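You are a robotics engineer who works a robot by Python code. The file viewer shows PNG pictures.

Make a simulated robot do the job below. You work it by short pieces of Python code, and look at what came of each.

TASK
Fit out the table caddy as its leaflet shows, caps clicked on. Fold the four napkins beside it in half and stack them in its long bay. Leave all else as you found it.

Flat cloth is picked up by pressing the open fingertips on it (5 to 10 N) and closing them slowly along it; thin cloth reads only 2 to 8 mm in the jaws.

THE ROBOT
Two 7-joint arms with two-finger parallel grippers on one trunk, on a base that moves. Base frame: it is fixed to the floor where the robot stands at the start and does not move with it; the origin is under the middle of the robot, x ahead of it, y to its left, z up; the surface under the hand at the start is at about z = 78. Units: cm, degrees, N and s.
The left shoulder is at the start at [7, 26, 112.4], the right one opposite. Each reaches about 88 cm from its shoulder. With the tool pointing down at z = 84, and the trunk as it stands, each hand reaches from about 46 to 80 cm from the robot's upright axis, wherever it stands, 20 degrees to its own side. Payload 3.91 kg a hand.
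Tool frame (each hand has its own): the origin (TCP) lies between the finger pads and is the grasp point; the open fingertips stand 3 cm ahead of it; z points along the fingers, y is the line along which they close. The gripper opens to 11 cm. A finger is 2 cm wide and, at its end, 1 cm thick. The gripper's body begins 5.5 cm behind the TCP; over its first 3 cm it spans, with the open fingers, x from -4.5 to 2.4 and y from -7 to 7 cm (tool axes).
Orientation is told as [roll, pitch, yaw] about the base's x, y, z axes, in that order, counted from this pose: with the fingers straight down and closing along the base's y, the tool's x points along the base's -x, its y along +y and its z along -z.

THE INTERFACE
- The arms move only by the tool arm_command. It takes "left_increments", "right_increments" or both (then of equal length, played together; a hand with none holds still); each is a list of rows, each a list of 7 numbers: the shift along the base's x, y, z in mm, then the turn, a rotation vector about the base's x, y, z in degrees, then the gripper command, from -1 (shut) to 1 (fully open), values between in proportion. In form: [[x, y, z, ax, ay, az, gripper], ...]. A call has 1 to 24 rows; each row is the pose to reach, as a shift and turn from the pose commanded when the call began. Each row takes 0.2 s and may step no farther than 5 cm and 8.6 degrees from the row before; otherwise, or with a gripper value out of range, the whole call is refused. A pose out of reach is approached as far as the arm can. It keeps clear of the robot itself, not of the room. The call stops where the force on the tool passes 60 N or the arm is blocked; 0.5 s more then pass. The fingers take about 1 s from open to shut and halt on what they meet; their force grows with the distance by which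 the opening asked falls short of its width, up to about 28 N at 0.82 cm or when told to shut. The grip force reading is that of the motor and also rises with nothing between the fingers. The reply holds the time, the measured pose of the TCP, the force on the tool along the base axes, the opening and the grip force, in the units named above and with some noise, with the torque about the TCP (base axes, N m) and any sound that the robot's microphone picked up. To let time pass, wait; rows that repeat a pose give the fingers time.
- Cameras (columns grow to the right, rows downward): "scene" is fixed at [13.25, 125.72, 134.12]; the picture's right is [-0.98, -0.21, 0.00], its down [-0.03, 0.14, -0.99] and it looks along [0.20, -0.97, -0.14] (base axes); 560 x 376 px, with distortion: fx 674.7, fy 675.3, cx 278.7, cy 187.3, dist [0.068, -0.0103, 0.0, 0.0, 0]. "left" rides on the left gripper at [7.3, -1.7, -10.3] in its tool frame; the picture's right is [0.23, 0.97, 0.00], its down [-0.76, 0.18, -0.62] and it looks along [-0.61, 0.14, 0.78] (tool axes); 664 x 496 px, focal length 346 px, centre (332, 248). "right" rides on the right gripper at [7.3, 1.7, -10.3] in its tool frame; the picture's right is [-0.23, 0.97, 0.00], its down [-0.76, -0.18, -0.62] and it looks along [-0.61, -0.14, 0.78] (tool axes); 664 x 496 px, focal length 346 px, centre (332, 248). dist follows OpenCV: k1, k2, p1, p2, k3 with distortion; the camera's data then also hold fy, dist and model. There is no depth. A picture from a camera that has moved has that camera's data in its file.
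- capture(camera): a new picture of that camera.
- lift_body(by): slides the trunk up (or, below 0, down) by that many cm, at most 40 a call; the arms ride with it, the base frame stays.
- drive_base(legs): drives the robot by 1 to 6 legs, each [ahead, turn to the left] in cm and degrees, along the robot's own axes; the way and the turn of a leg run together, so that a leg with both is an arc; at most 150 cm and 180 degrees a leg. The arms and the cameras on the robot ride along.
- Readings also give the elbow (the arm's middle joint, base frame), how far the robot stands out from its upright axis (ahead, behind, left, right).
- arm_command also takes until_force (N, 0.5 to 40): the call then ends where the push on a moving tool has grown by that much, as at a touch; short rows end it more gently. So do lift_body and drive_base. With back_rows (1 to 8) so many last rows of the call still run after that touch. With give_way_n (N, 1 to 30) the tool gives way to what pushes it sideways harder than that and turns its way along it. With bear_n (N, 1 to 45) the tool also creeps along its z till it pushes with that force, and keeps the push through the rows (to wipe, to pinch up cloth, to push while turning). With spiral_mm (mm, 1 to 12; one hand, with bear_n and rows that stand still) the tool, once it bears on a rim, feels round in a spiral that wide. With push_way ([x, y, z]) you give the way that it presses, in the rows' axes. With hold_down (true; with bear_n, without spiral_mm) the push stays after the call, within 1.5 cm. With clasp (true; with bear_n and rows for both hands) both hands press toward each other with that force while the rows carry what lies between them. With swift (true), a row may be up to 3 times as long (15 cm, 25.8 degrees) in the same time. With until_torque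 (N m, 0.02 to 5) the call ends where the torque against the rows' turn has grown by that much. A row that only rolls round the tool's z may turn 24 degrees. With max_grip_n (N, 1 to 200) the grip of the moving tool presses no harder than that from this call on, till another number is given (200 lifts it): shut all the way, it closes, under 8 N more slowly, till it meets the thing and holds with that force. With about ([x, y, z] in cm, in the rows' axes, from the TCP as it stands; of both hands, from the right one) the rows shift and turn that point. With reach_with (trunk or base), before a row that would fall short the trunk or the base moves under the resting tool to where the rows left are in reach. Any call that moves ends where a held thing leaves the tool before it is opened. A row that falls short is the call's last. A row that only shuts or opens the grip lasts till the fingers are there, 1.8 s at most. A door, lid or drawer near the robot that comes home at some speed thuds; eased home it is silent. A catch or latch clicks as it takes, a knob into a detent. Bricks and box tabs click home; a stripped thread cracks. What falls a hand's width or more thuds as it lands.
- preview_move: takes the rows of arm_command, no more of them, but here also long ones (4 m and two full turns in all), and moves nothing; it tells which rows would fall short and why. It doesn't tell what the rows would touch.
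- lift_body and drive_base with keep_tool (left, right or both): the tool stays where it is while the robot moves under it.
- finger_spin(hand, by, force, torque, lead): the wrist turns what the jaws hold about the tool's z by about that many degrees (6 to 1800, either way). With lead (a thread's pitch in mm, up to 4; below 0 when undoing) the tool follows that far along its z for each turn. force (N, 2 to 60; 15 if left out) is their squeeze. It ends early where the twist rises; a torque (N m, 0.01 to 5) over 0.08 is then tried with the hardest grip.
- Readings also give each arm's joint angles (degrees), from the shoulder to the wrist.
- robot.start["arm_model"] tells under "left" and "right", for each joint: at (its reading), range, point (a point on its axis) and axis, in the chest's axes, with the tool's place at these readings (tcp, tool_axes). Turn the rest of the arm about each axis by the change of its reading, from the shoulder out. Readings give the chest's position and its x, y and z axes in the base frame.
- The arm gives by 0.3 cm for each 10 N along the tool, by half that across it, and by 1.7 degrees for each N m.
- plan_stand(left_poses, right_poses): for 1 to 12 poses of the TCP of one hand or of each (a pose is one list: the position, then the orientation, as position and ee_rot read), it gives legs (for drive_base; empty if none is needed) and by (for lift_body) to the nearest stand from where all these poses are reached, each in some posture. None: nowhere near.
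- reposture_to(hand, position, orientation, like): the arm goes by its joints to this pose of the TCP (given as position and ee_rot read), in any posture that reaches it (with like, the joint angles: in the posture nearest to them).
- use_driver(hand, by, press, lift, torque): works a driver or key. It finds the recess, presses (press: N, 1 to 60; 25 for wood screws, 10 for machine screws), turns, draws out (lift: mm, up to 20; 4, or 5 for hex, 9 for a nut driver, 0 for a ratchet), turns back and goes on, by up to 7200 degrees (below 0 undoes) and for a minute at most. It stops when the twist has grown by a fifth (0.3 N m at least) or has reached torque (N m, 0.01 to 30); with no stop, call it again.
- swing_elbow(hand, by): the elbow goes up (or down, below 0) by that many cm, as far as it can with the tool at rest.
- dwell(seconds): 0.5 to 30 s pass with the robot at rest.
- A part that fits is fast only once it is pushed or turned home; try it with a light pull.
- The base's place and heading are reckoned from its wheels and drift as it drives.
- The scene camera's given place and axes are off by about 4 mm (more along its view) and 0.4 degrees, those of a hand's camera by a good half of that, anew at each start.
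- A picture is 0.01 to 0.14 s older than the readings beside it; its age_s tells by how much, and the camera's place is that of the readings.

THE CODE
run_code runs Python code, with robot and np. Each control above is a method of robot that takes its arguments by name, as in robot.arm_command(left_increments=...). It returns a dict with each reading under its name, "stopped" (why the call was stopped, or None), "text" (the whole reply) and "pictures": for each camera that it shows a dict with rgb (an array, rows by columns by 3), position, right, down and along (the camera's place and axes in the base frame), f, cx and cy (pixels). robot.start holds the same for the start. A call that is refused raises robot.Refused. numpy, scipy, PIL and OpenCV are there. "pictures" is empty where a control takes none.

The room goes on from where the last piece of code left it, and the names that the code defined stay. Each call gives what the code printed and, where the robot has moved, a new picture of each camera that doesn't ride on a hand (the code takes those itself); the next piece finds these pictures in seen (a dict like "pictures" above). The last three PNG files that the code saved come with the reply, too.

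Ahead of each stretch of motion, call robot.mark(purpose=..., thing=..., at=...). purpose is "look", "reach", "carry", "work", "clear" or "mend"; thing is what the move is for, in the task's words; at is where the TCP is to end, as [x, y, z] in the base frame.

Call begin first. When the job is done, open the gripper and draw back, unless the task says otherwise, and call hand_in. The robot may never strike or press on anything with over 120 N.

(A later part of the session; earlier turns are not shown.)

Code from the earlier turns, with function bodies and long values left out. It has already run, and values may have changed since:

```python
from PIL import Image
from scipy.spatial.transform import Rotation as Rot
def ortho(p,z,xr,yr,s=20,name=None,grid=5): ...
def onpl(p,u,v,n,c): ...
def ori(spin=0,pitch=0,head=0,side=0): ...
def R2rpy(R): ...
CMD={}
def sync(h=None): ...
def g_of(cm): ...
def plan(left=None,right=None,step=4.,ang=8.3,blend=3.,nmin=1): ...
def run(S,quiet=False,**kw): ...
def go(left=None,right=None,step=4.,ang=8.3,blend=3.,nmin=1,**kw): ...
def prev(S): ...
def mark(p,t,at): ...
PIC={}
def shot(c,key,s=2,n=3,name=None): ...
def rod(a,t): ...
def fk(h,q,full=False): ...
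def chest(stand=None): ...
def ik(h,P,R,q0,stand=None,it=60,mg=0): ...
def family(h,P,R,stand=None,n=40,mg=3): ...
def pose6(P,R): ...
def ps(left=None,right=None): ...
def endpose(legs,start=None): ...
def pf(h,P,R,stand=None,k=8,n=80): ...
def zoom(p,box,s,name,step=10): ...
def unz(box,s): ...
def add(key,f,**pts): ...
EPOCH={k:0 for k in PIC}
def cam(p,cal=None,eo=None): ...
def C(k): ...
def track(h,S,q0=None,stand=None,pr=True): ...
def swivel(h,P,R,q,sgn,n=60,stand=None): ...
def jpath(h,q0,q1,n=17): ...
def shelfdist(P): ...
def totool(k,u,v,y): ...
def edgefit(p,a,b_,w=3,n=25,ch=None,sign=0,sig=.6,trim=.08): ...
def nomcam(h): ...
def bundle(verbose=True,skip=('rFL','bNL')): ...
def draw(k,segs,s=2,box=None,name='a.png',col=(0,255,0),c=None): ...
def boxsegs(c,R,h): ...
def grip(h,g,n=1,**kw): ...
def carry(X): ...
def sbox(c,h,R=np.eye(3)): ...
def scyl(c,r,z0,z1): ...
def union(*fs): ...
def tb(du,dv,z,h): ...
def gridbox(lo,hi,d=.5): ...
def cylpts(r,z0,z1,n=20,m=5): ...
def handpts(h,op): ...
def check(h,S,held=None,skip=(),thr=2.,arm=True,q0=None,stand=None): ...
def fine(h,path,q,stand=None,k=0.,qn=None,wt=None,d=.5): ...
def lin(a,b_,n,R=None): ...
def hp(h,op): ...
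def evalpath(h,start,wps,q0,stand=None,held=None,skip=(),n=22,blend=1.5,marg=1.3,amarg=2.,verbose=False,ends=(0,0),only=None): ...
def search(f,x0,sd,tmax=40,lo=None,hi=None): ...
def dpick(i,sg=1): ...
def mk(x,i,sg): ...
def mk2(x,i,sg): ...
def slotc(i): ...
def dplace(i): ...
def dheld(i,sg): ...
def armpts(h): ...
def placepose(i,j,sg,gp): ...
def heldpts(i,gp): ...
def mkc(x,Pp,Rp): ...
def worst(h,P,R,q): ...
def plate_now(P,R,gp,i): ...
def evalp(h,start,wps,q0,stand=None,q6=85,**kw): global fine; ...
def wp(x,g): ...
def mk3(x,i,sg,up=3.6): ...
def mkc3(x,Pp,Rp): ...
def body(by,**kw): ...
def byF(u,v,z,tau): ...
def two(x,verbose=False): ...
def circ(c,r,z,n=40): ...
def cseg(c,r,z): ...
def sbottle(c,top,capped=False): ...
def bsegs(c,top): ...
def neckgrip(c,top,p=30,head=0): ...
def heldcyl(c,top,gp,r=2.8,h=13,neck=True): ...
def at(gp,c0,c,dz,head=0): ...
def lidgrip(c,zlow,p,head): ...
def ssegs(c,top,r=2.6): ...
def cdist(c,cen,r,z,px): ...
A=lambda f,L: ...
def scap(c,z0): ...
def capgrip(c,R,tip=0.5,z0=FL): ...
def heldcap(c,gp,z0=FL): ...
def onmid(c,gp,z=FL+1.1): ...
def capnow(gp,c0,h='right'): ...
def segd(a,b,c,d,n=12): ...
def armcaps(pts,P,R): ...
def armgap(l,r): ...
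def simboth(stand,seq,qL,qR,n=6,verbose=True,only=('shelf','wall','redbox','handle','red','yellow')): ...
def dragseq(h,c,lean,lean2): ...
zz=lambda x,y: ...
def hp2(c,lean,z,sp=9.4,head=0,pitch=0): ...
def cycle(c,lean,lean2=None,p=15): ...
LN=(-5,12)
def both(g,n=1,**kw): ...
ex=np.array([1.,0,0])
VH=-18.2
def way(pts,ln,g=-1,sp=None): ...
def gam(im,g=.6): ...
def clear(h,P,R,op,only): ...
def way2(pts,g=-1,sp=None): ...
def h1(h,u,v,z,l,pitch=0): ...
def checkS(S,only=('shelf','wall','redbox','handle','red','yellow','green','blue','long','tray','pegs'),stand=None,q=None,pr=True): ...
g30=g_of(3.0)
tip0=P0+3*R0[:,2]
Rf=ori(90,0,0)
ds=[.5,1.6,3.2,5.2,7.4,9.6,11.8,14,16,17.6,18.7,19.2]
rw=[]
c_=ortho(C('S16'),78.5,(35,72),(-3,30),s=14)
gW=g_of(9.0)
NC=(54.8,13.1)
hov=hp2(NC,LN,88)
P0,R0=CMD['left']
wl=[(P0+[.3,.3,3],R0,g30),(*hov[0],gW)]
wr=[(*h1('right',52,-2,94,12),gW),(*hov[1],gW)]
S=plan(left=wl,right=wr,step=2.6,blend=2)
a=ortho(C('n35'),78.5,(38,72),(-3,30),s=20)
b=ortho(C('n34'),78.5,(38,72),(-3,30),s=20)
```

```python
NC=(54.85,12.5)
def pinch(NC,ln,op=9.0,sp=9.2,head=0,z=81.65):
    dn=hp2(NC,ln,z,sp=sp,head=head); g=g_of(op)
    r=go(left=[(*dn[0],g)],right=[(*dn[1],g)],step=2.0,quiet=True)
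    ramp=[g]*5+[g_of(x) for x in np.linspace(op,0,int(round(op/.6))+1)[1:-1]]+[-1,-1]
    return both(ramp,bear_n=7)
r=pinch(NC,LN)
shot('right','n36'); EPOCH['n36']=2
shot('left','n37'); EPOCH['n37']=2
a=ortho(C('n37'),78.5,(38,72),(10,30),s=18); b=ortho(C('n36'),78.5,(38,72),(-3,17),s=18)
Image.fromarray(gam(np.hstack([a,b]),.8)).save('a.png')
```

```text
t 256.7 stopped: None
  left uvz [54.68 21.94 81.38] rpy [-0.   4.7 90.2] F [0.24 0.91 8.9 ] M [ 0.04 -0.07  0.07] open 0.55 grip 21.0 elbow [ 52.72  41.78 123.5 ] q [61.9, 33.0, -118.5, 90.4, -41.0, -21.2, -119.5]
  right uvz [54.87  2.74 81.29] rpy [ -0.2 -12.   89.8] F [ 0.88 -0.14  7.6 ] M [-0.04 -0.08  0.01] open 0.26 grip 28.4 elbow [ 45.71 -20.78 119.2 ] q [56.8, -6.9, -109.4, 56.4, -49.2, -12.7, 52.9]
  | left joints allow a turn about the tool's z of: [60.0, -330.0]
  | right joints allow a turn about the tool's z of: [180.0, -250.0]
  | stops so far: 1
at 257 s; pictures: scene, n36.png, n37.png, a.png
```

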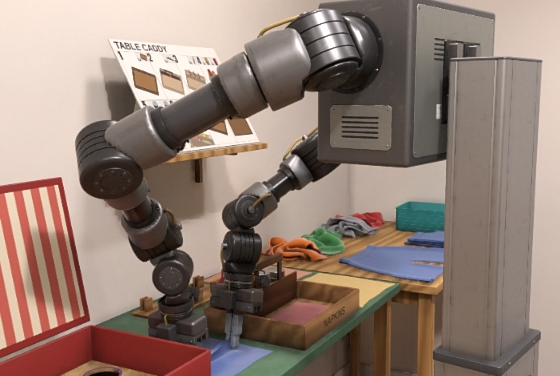

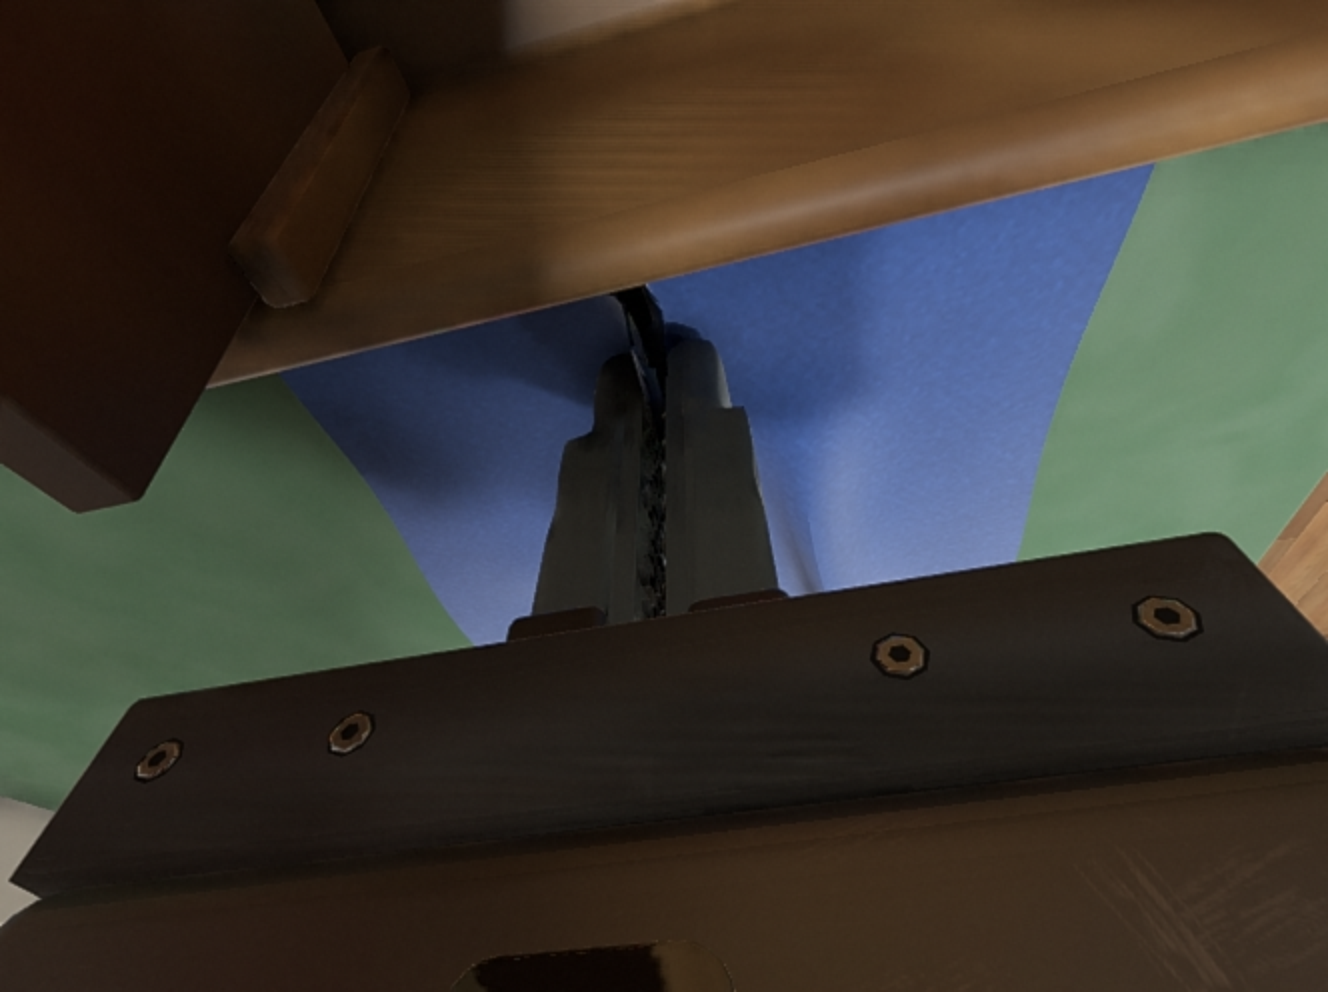

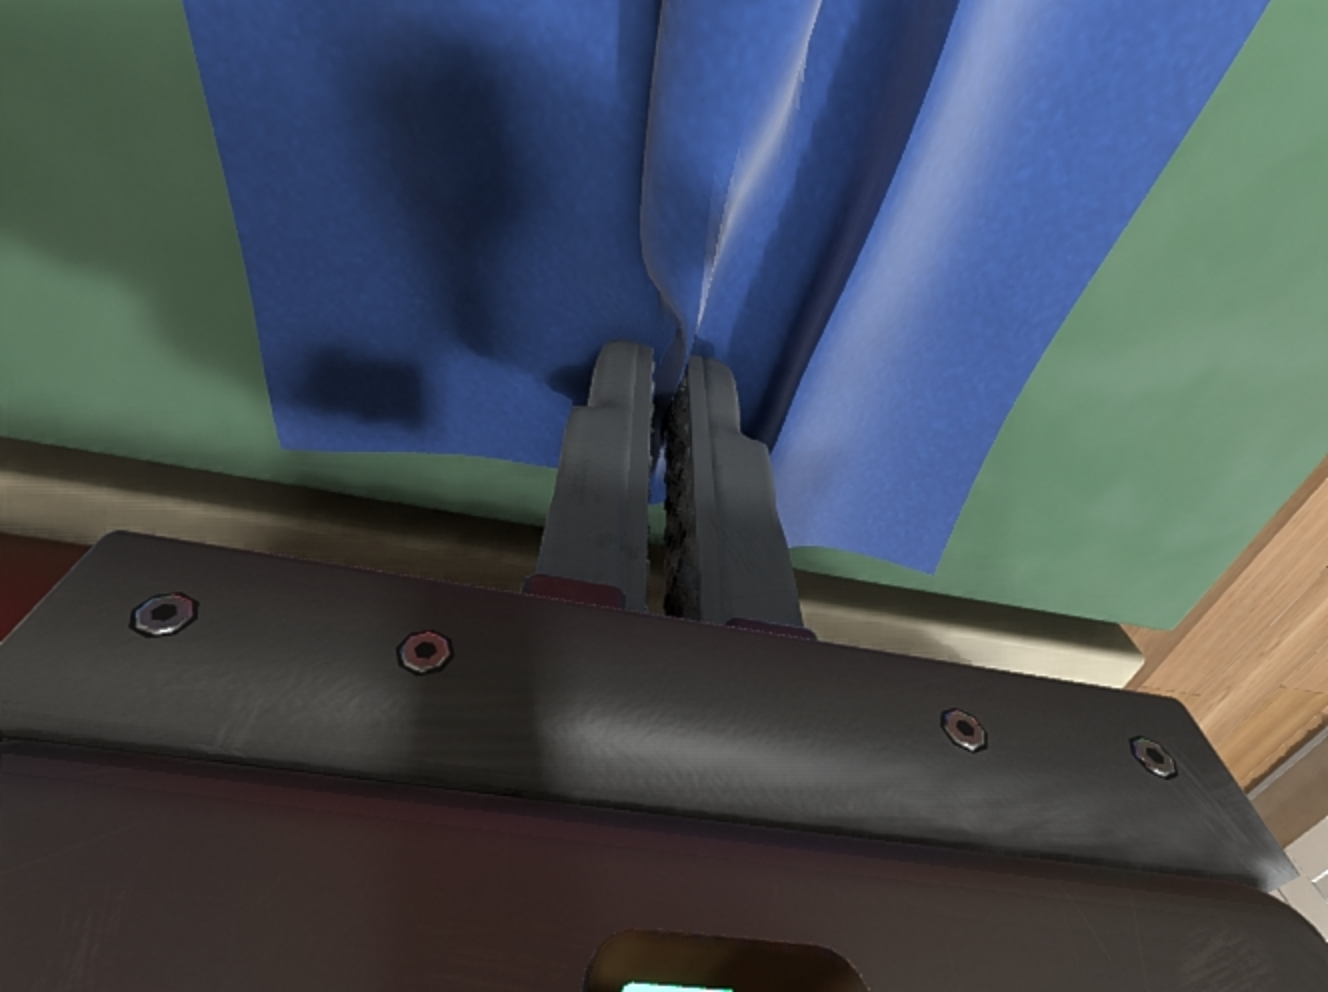

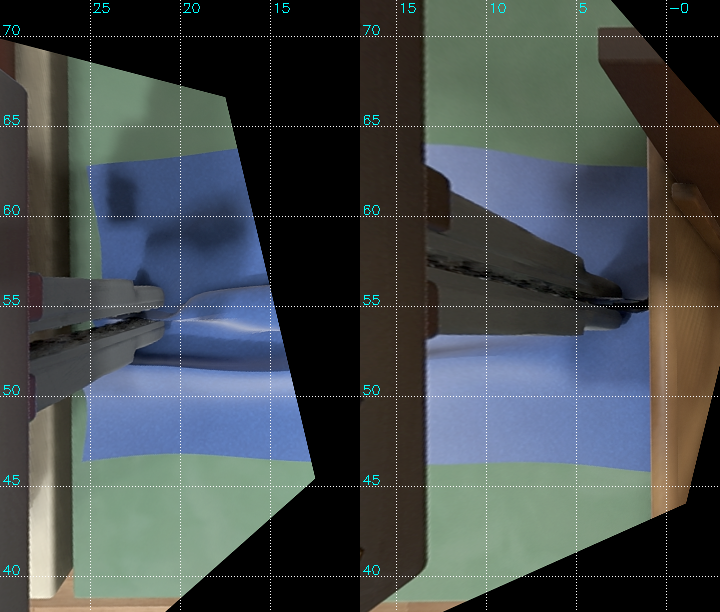

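```python
sync()
def tipof(h): P,R=CMD[h]; return P+3*R[:,2]
tl,tr=tipof('left'),tipof('right'); print(tl,tr); SP=np.linalg.norm((tl-tr)[:2])/2-.03; print(SP)
mark('work','blue napkin',[54.8,12.5,100])
S=plan(**way2([(54.8,12.5,86,0,LN),(54.3,12.4,100,0,LN)]),step=2.0,blend=1)
r=run(S)
shot('left','n38'); EPOCH['n38']=2
shot('right','n39'); EPOCH['n39']=2
shot('scene','S17',s=0); Image.fromarray(gam(zoom(PIC['S17'],(140,240,280,360),7,None),.8)).save('c.png')
```

```text
[54.68 21.69 78.39] [54.88  3.37 78.36]
9.131821893156836
t 259.5 stopped: None
  left uvz [54.31 21.83 99.75] rpy [ 0.5  5.2 89.7] F [-0.11 -0.66 -0.6 ] M [-0.05 -0.01  0.  ] open 0.26 grip 11.9 elbow [ 54.82  45.79 135.5 ] q [83.1, 40.9, -113.9, 120.2, -62.1, -17.5, -97.2]
  right uvz [54.31  2.61 99.81] rpy [  0.3 -11.8  90.1] F [ 0.17  0.79 -0.1 ] M [-0.    0.01  0.01] open 0.26 grip 28.1 elbow [ 50.58 -25.65 129.  ] q [73.1, -0.4, -96.2, 89.0, -71.7, -14.4, 77.8]
  | left joints allow a turn about the tool's z of: [70.0, -270.0]
  | right joints allow a turn about the tool's z of: [100.0, -270.0]
  | stops so far: 1
at 260 s; pictures: scene, n38.png, n39.png, c.png
```

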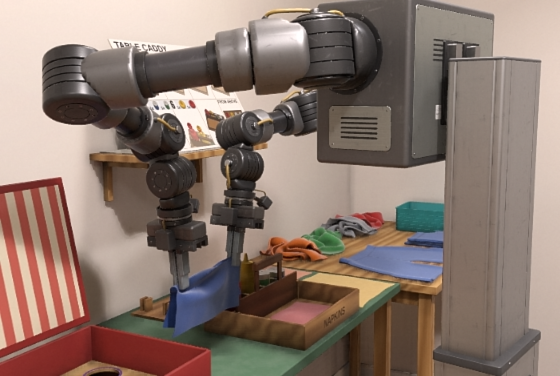

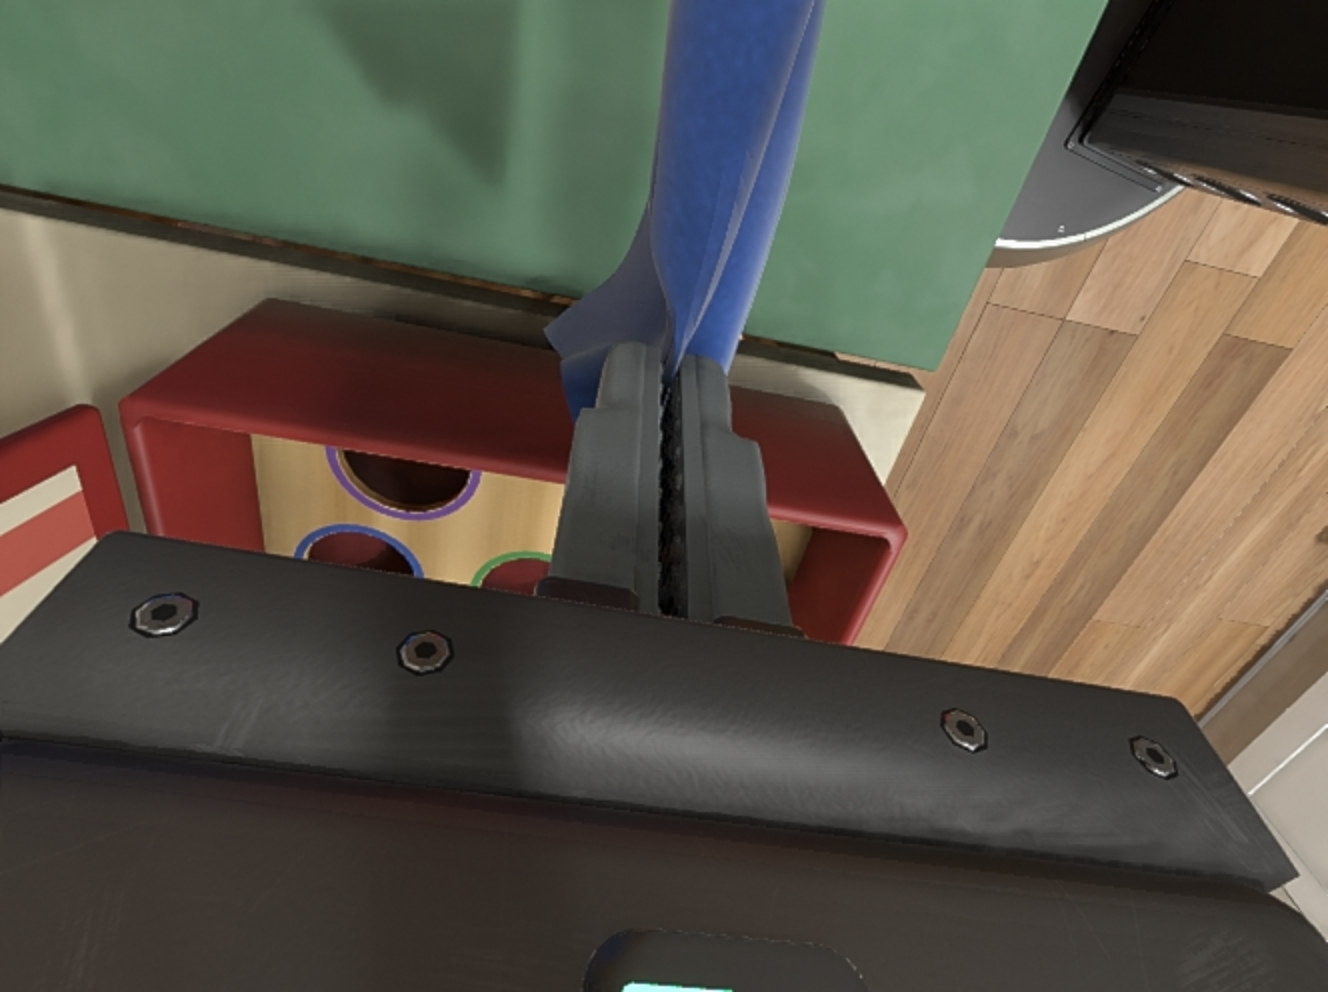

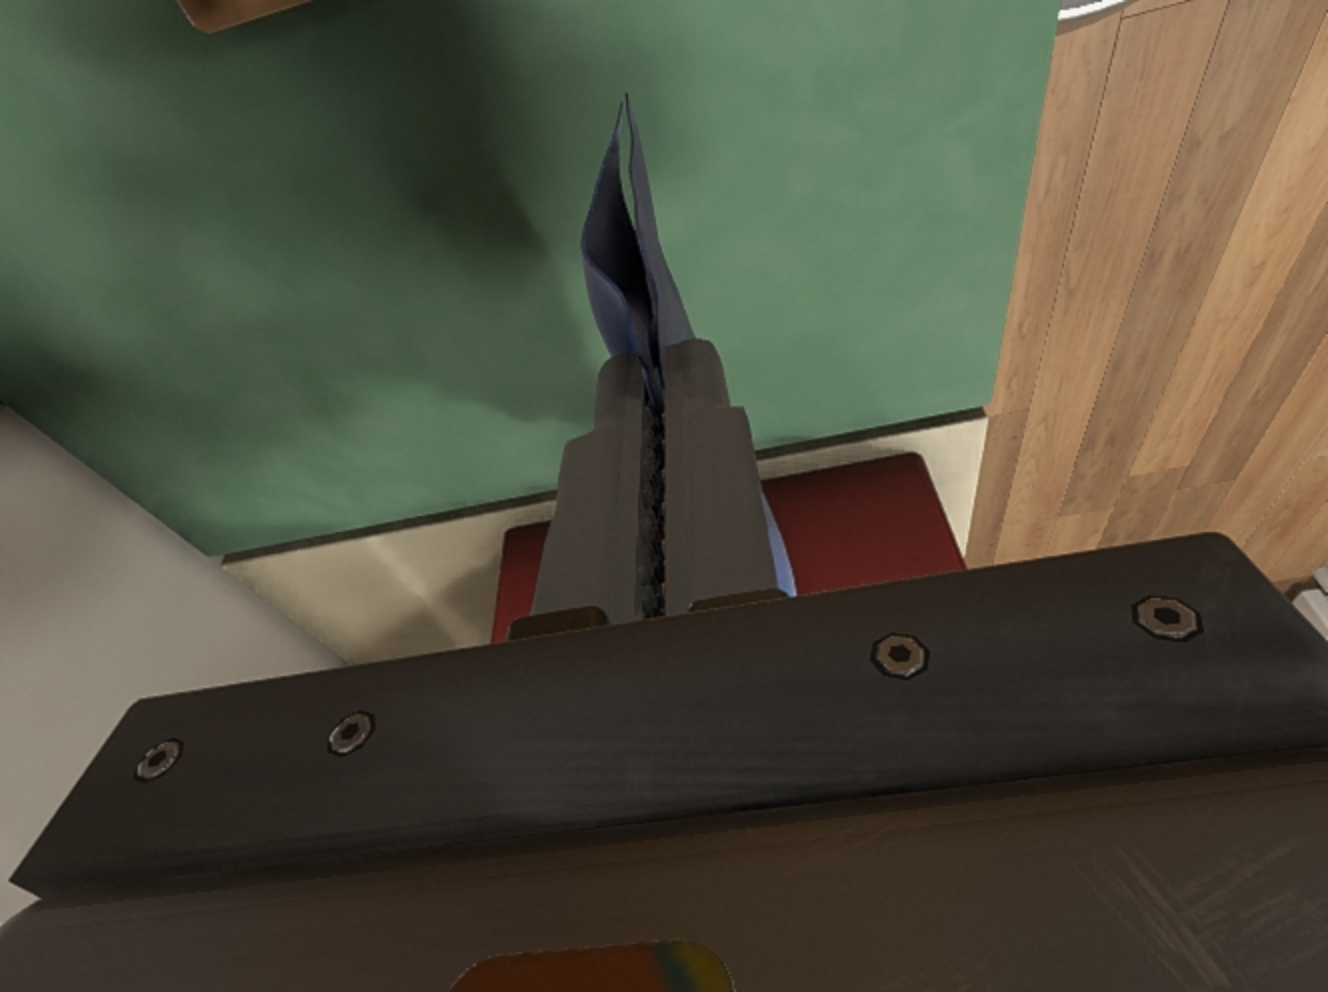

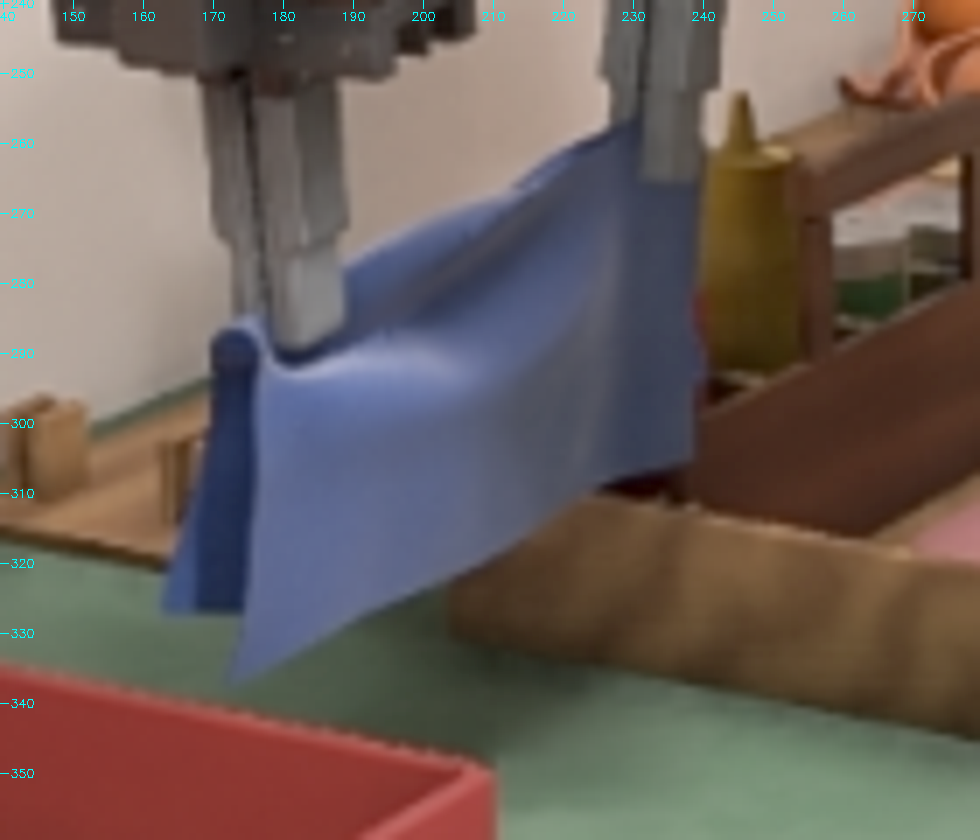

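```python
c=C('S17')
for p in ((173,337),(238,306),(215,316)): print(p,onpl(c,*p,ex,54.2))
print(onpl(c,163,327,np.array([0,1.,0]),24.5))
mark('carry','blue napkin',[46,VH,84.4])
S=plan(**way2([(54.3,VH,99.6,0,LN),(54.8,VH,93.6,0,LN)]),step=2.6,blend=1.5); checkS(S)
r=run(S)
shot('left','n40'); EPOCH['n40']=2
shot('right','n41'); EPOCH['n41']=2
shot('scene','S18',s=0); Image.fromarray(gam(zoom(PIC['S18'],(220,240,360,350),7,None),.8)).save('c.png')
```

```text
(173, 337) [54.2  24.87 87.8 ]
(238, 306) [54.2   1.67 87.35]
(215, 316) [54.2  10.66 87.73]
[56.89 24.5  89.24]
left err 0.01 lm 15(j2) max|q6| 18 end [  75.   -8. -112.   77.  -62.  -10.  -87.] {}
right err 0.02 lm 12(j5) max|q6| 15 end [ 69.  39. -98.  94. -60.  -9.  42.] {}
rows 16 arm gap 13.1 hand gap 8.0
t 263.7 stopped: None
  left uvz [54.78 -8.82 93.3 ] rpy [ 0.5  5.1 89.6] F [ 0.05 -0.51 -0.6 ] M [-0.08  0.02  0.  ] open 0.26 grip 11.4 elbow [ 55.78  14.96 129.3 ] q [74.3, -7.5, -112.0, 75.7, -61.8, -10.0, -89.0]
  right uvz [ 54.83 -27.99  93.36] rpy [  0.3 -11.9  90.2] F [0.27 1.13 0.  ] M [-0.04  0.03  0.02] open 0.26 grip 28.2 elbow [ 40.01 -49.08 128.4 ] q [68.2, 38.9, -98.5, 93.2, -60.2, -9.1, 41.8]
  | left joints allow a turn about the tool's z of: [100.0, -270.0]
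  | right joints allow a turn about the tool's z of: [140.0, -230.0]
  | stops so far: 1
at 264 s; pictures: scene, n40.png, n41.png, c.png
```

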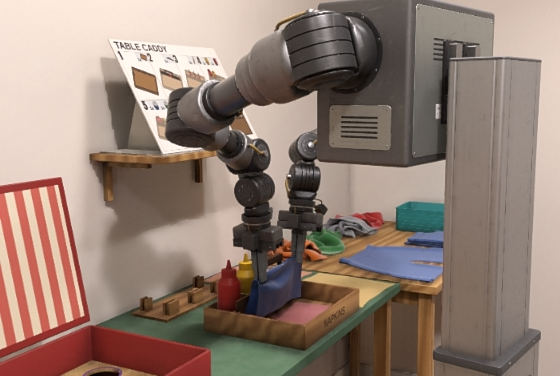

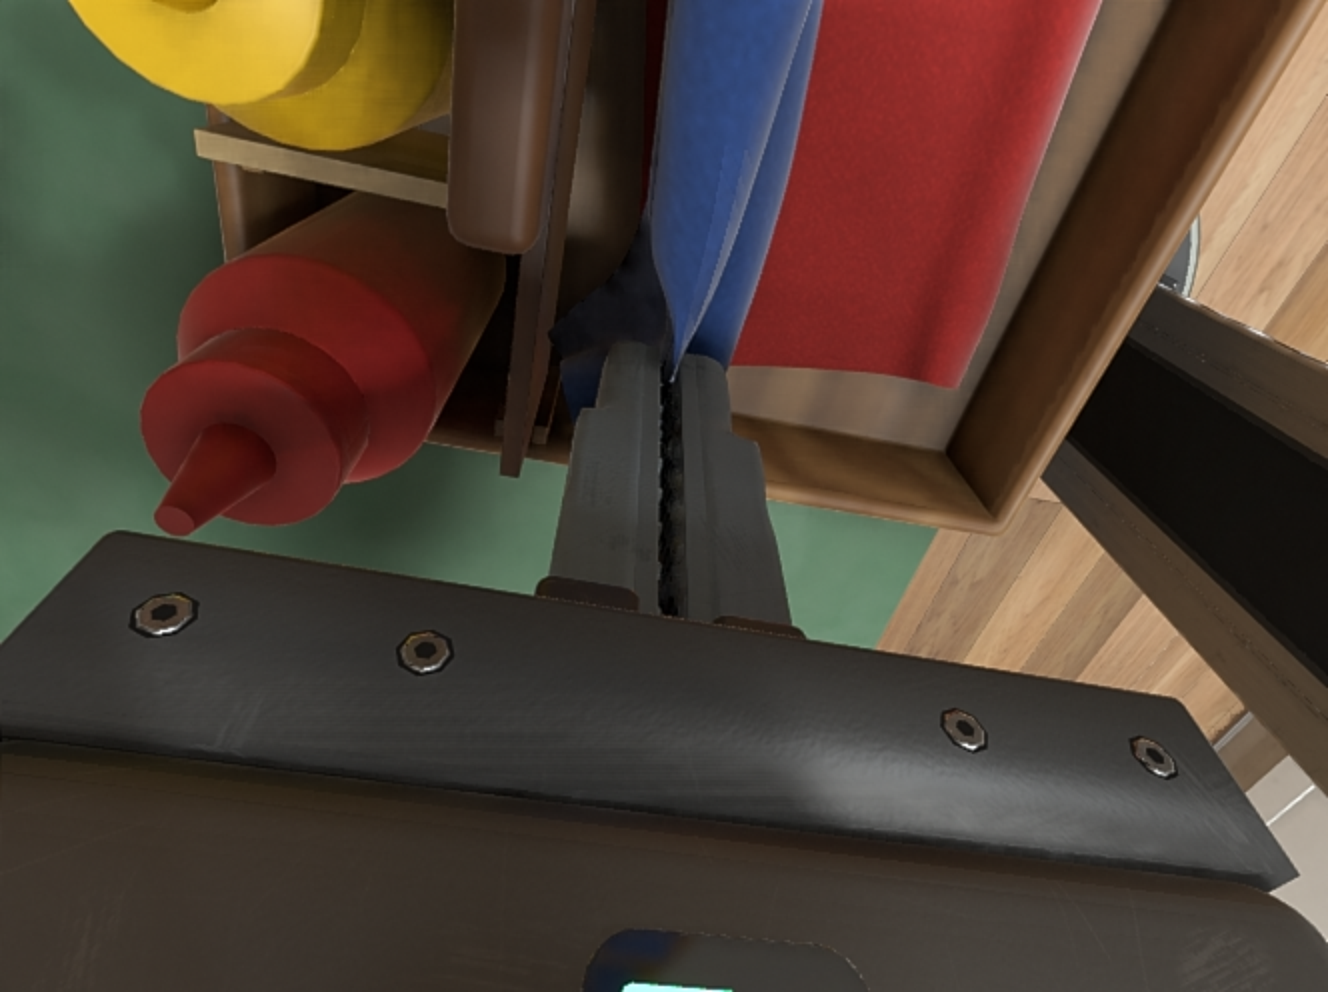

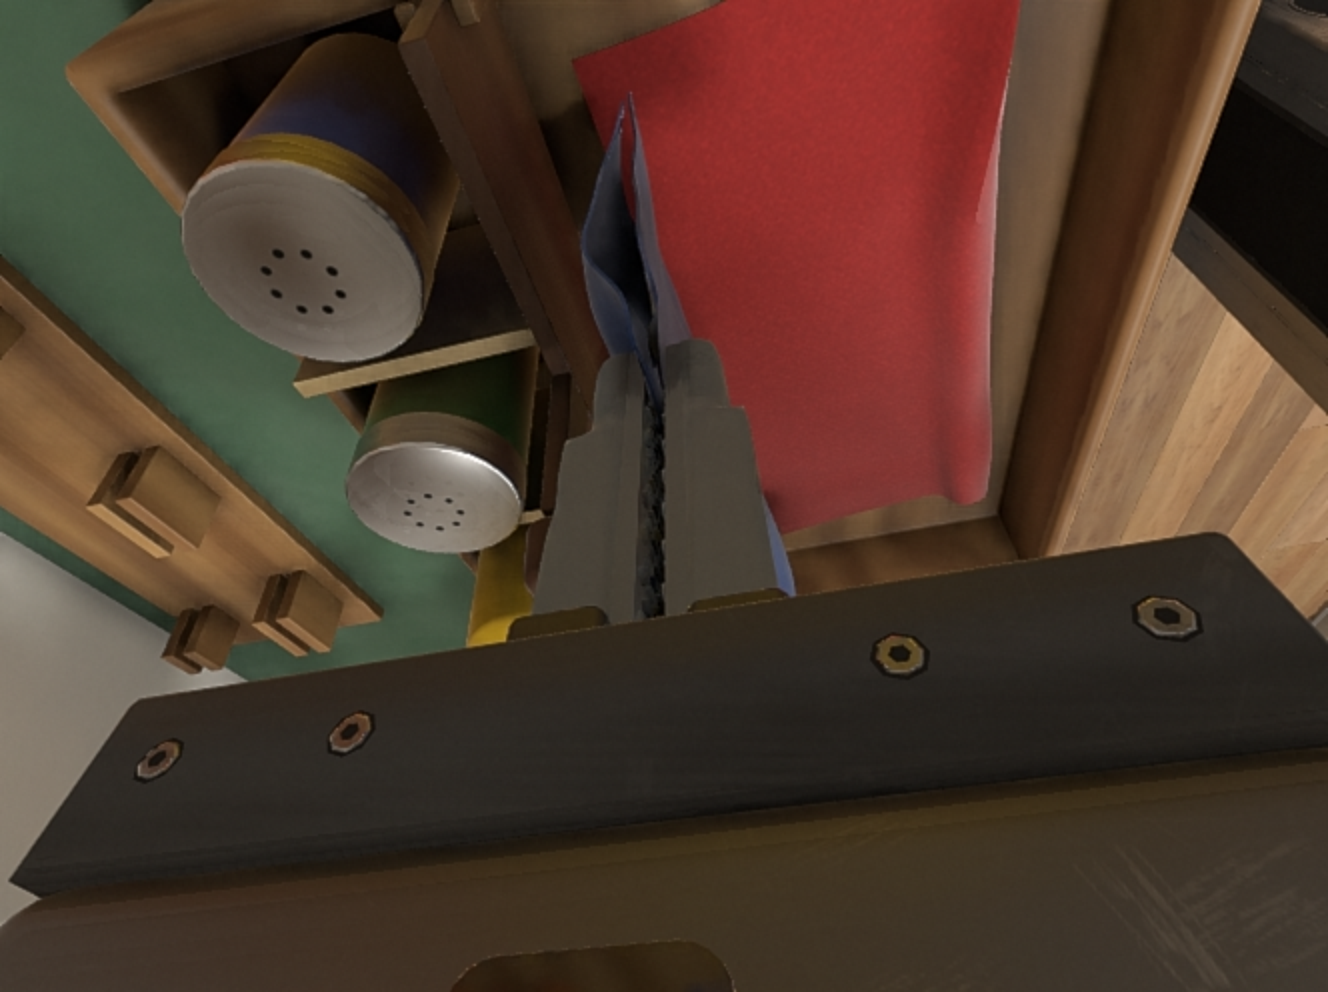

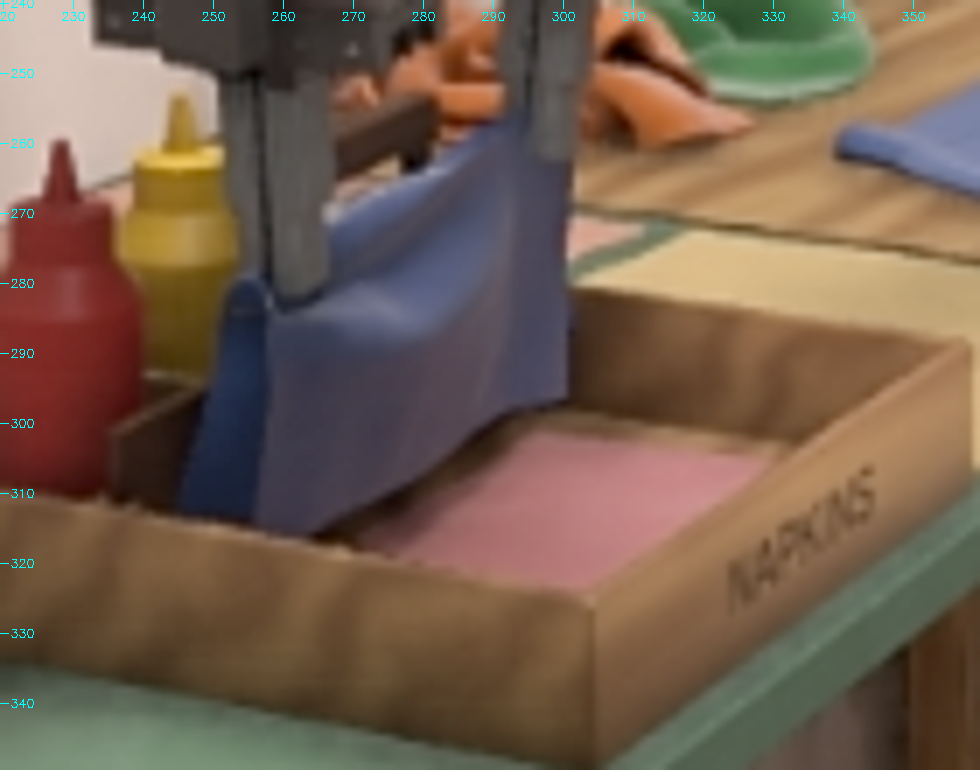

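```python
sync()
pts=[(54.7,VH,92.3,2,LN),(52.2,VH,89.9,10,(-6,12)),(49.1,VH,87.2,18,(-7,11.5)),(46.1,VH,84.5,24,(-7,11.5))]
S=plan(**way2(pts),step=1.2,ang=3.5,blend=1.0); checkS(S)
r=run(S)
shot('left','n42'); EPOCH['n42']=2
shot('right','n43'); EPOCH['n43']=2
a=ortho(C('n42'),80,(38,62),(-20,0),s=26,grid=2); b=ortho(C('n43'),80,(38,62),(-36,-16),s=26,grid=2)
Image.fromarray(gam(np.hstack([a,b]))).save('a.png')
```

```text
left err 0.02 lm 6(j2) max|q6| 50 end [  59.  -17. -127.   82.  -61.  -50.  -71.] {'fing/tray': 2.0}
right err 0.01 lm 25(j5) max|q6| 39 end [  43.   51. -104.  107.   -9.  -39.    9.] {}
rows 15 arm gap 13.1 hand gap 8.0
t 267.4 stopped: None
  left uvz [44.87 -8.71 84.3 ] rpy [-24.3   6.5  87.2] F [-0.46 -1.19 -0.9 ] M [-0.02 -0.08  0.02] open 0.26 grip 11.9 elbow [ 48.53  13.01 117.8 ] q [53.8, -12.2, -117.7, 81.4, -63.3, -57.1, -79.7]
  right uvz [ 44.86 -27.95  84.41] rpy [-24.4 -10.5  94.8] F [0.21 1.01 0.1 ] M [-0.01  0.05  0.02] open 0.26 grip 27.7 elbow [ 27.84 -53.73 121.2 ] q [44.1, 51.3, -105.6, 107.7, -8.6, -38.7, 9.5]
  | left joints allow a turn about the tool's z of: [60.0, -340.0]
  | right joints allow a turn about the tool's z of: [180.0, -190.0]
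  | stops so far: 1
at 267 s; pictures: scene, n42.png, n43.png, a.png
```

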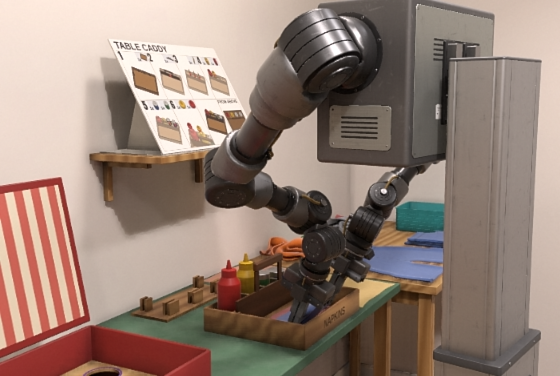

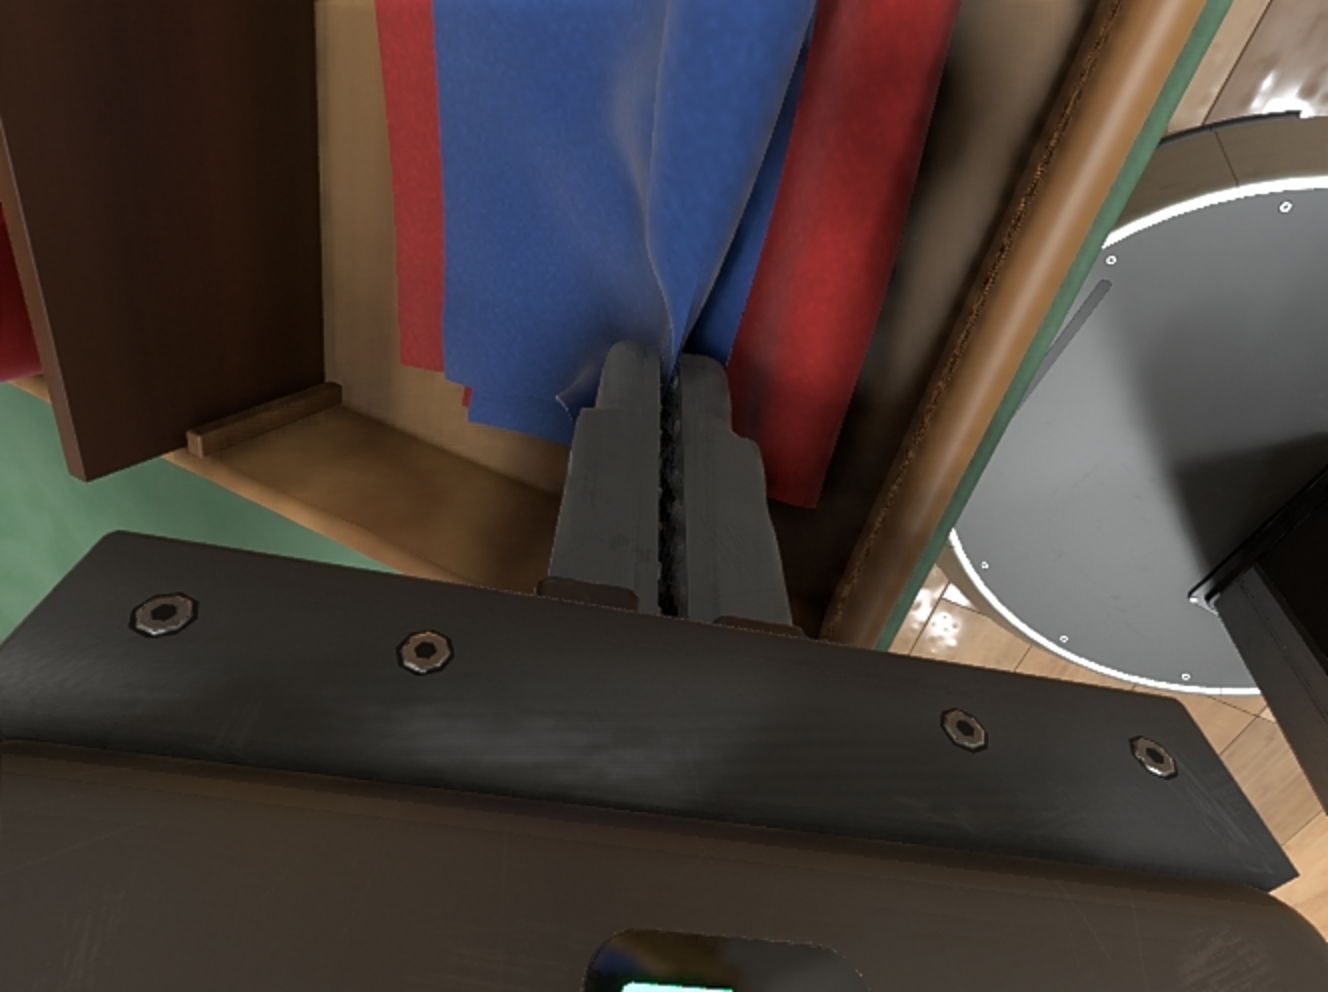

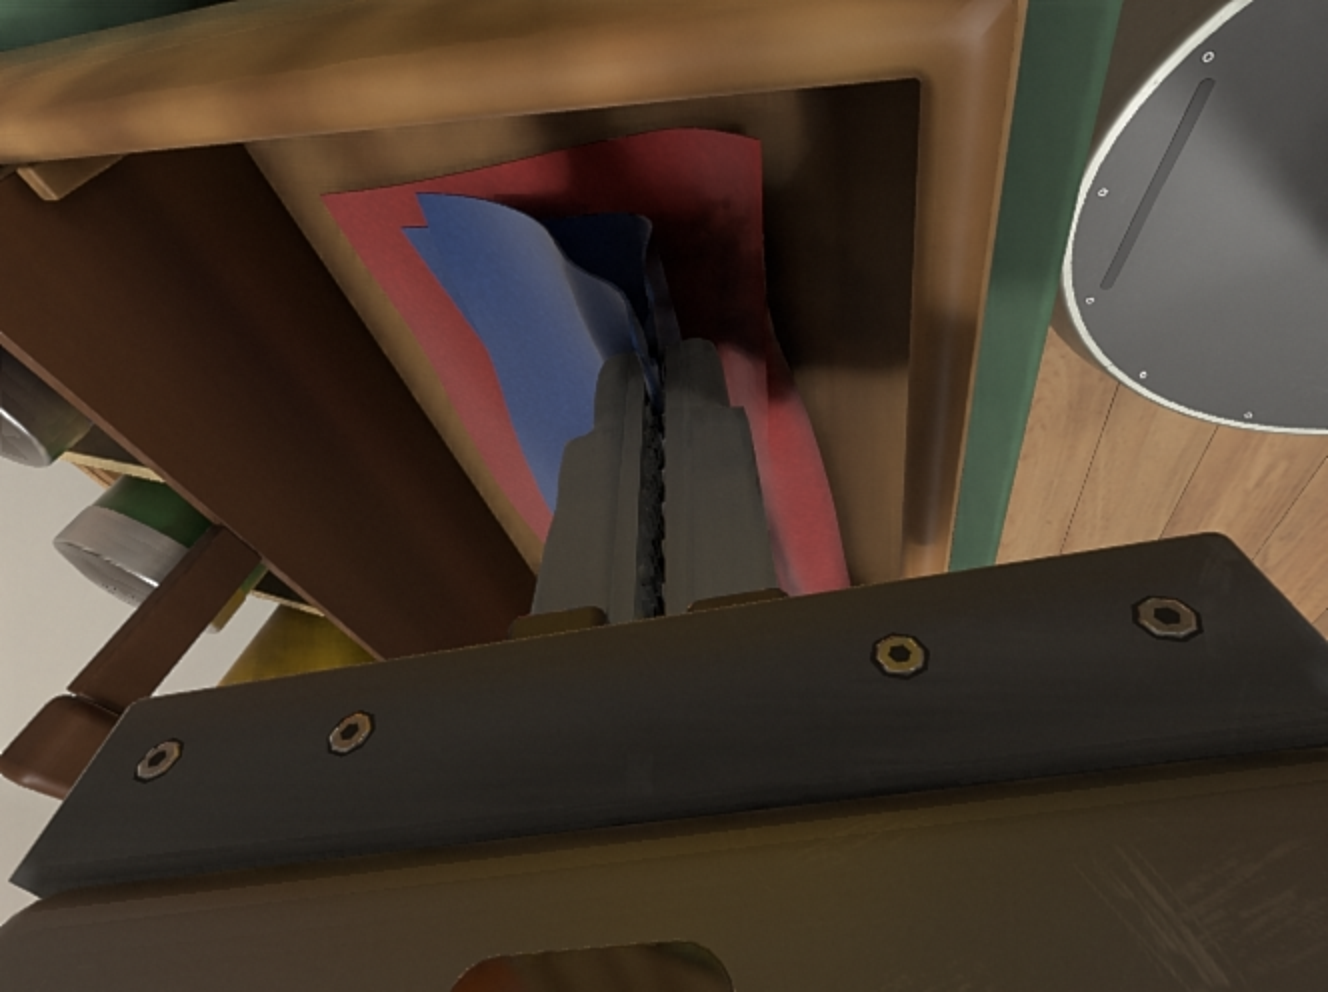

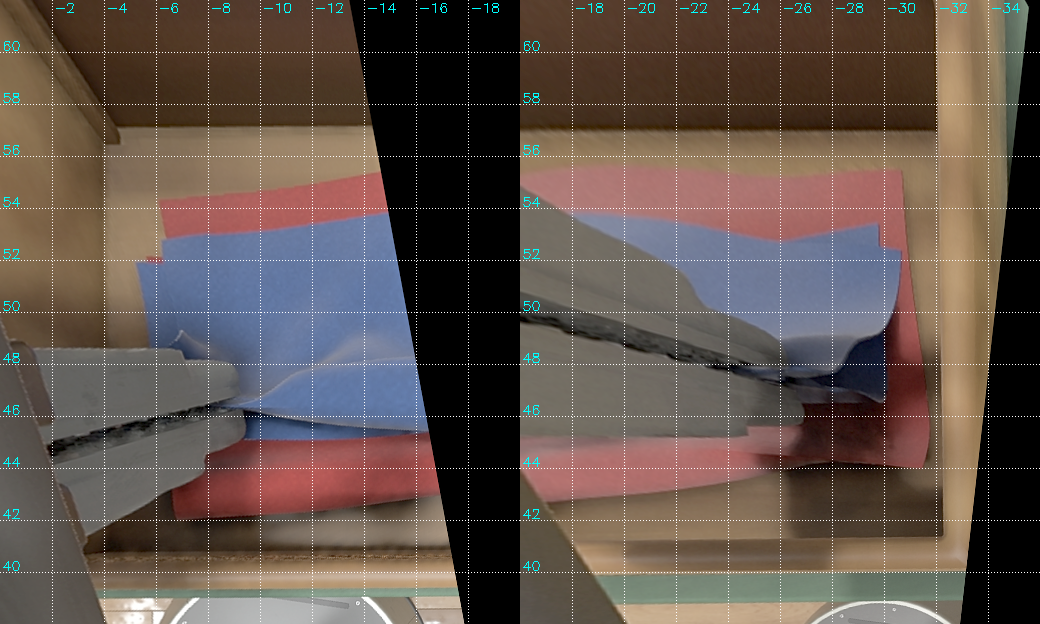

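```python
mark('clear','blue napkin',[45,VH,92])
L7=(-7,11.5); g18=g_of(1.8)
S0=plan(**way2([(46.15,VH,84.6,24,L7)],g=g18),step=1.2,nmin=2)
S0={h:[(P,R,g18) for P,R,g in S0[h]]+[S0[h][-1]]*2 for h in S0}
r=run(S0,quiet=True)
shot('left','n44',s=0); EPOCH['n44']=2
shot('right','n45',s=0); EPOCH['n45']=2
pts=[(44.6,VH,84.6,12,L7),(43.9,VH,85.6,6,L7),(43.4,VH,88.3,6,L7),(46.5,VH,93,0,LN)]
S=plan(**way2(pts,g=g18),step=1.4,ang=5,blend=.6); checkS(S)
r=run(S)
shot('left','n46'); EPOCH['n46']=2
shot('right','n47'); EPOCH['n47']=2
Image.fromarray(gam(np.hstack([PIC['n44']['rgb'],PIC['n45']['rgb']]),.7)).save('a.png')
```

```text
left err 0.02 lm 9(j5) max|q6| 56 end [  64.   -7. -101.   87.  -75.  -26.  -80.] {'fing/tray': 0.4}
right err 0.01 lm 27(j5) max|q6| 39 end [  65.   47. -101.  110.  -57.  -18.   48.] {'fing/tray': 0.4}
rows 16 arm gap 13.1 hand gap 8.0
t 276.8 stopped: None
  left uvz [46.48 -8.81 93.11] rpy [-0.2  5.1 90.1] F [-0.28  0.23 -0.7 ] M [-0.04 -0.02  0.  ] open 1.85 grip 0.1 elbow [ 54.1   14.96 125.1 ] q [66.8, -7.5, -105.1, 88.0, -72.0, -24.0, -77.8]
  right uvz [ 46.49 -28.    93.12] rpy [ -0.  -11.9  89.9] F [0.04 0.22 0.  ] M [-0.03 -0.01  0.  ] open 1.85 grip 0.1 elbow [ 35.74 -52.52 127.7 ] q [64.3, 46.6, -99.9, 110.0, -58.3, -18.4, 48.1]
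  | left joints allow a turn about the tool's z of: [110.0, -250.0]
  | right joints allow a turn about the tool's z of: [120.0, -230.0]
  | stops so far: 1
at 277 s; pictures: scene, n46.png, n47.png, a.png
```

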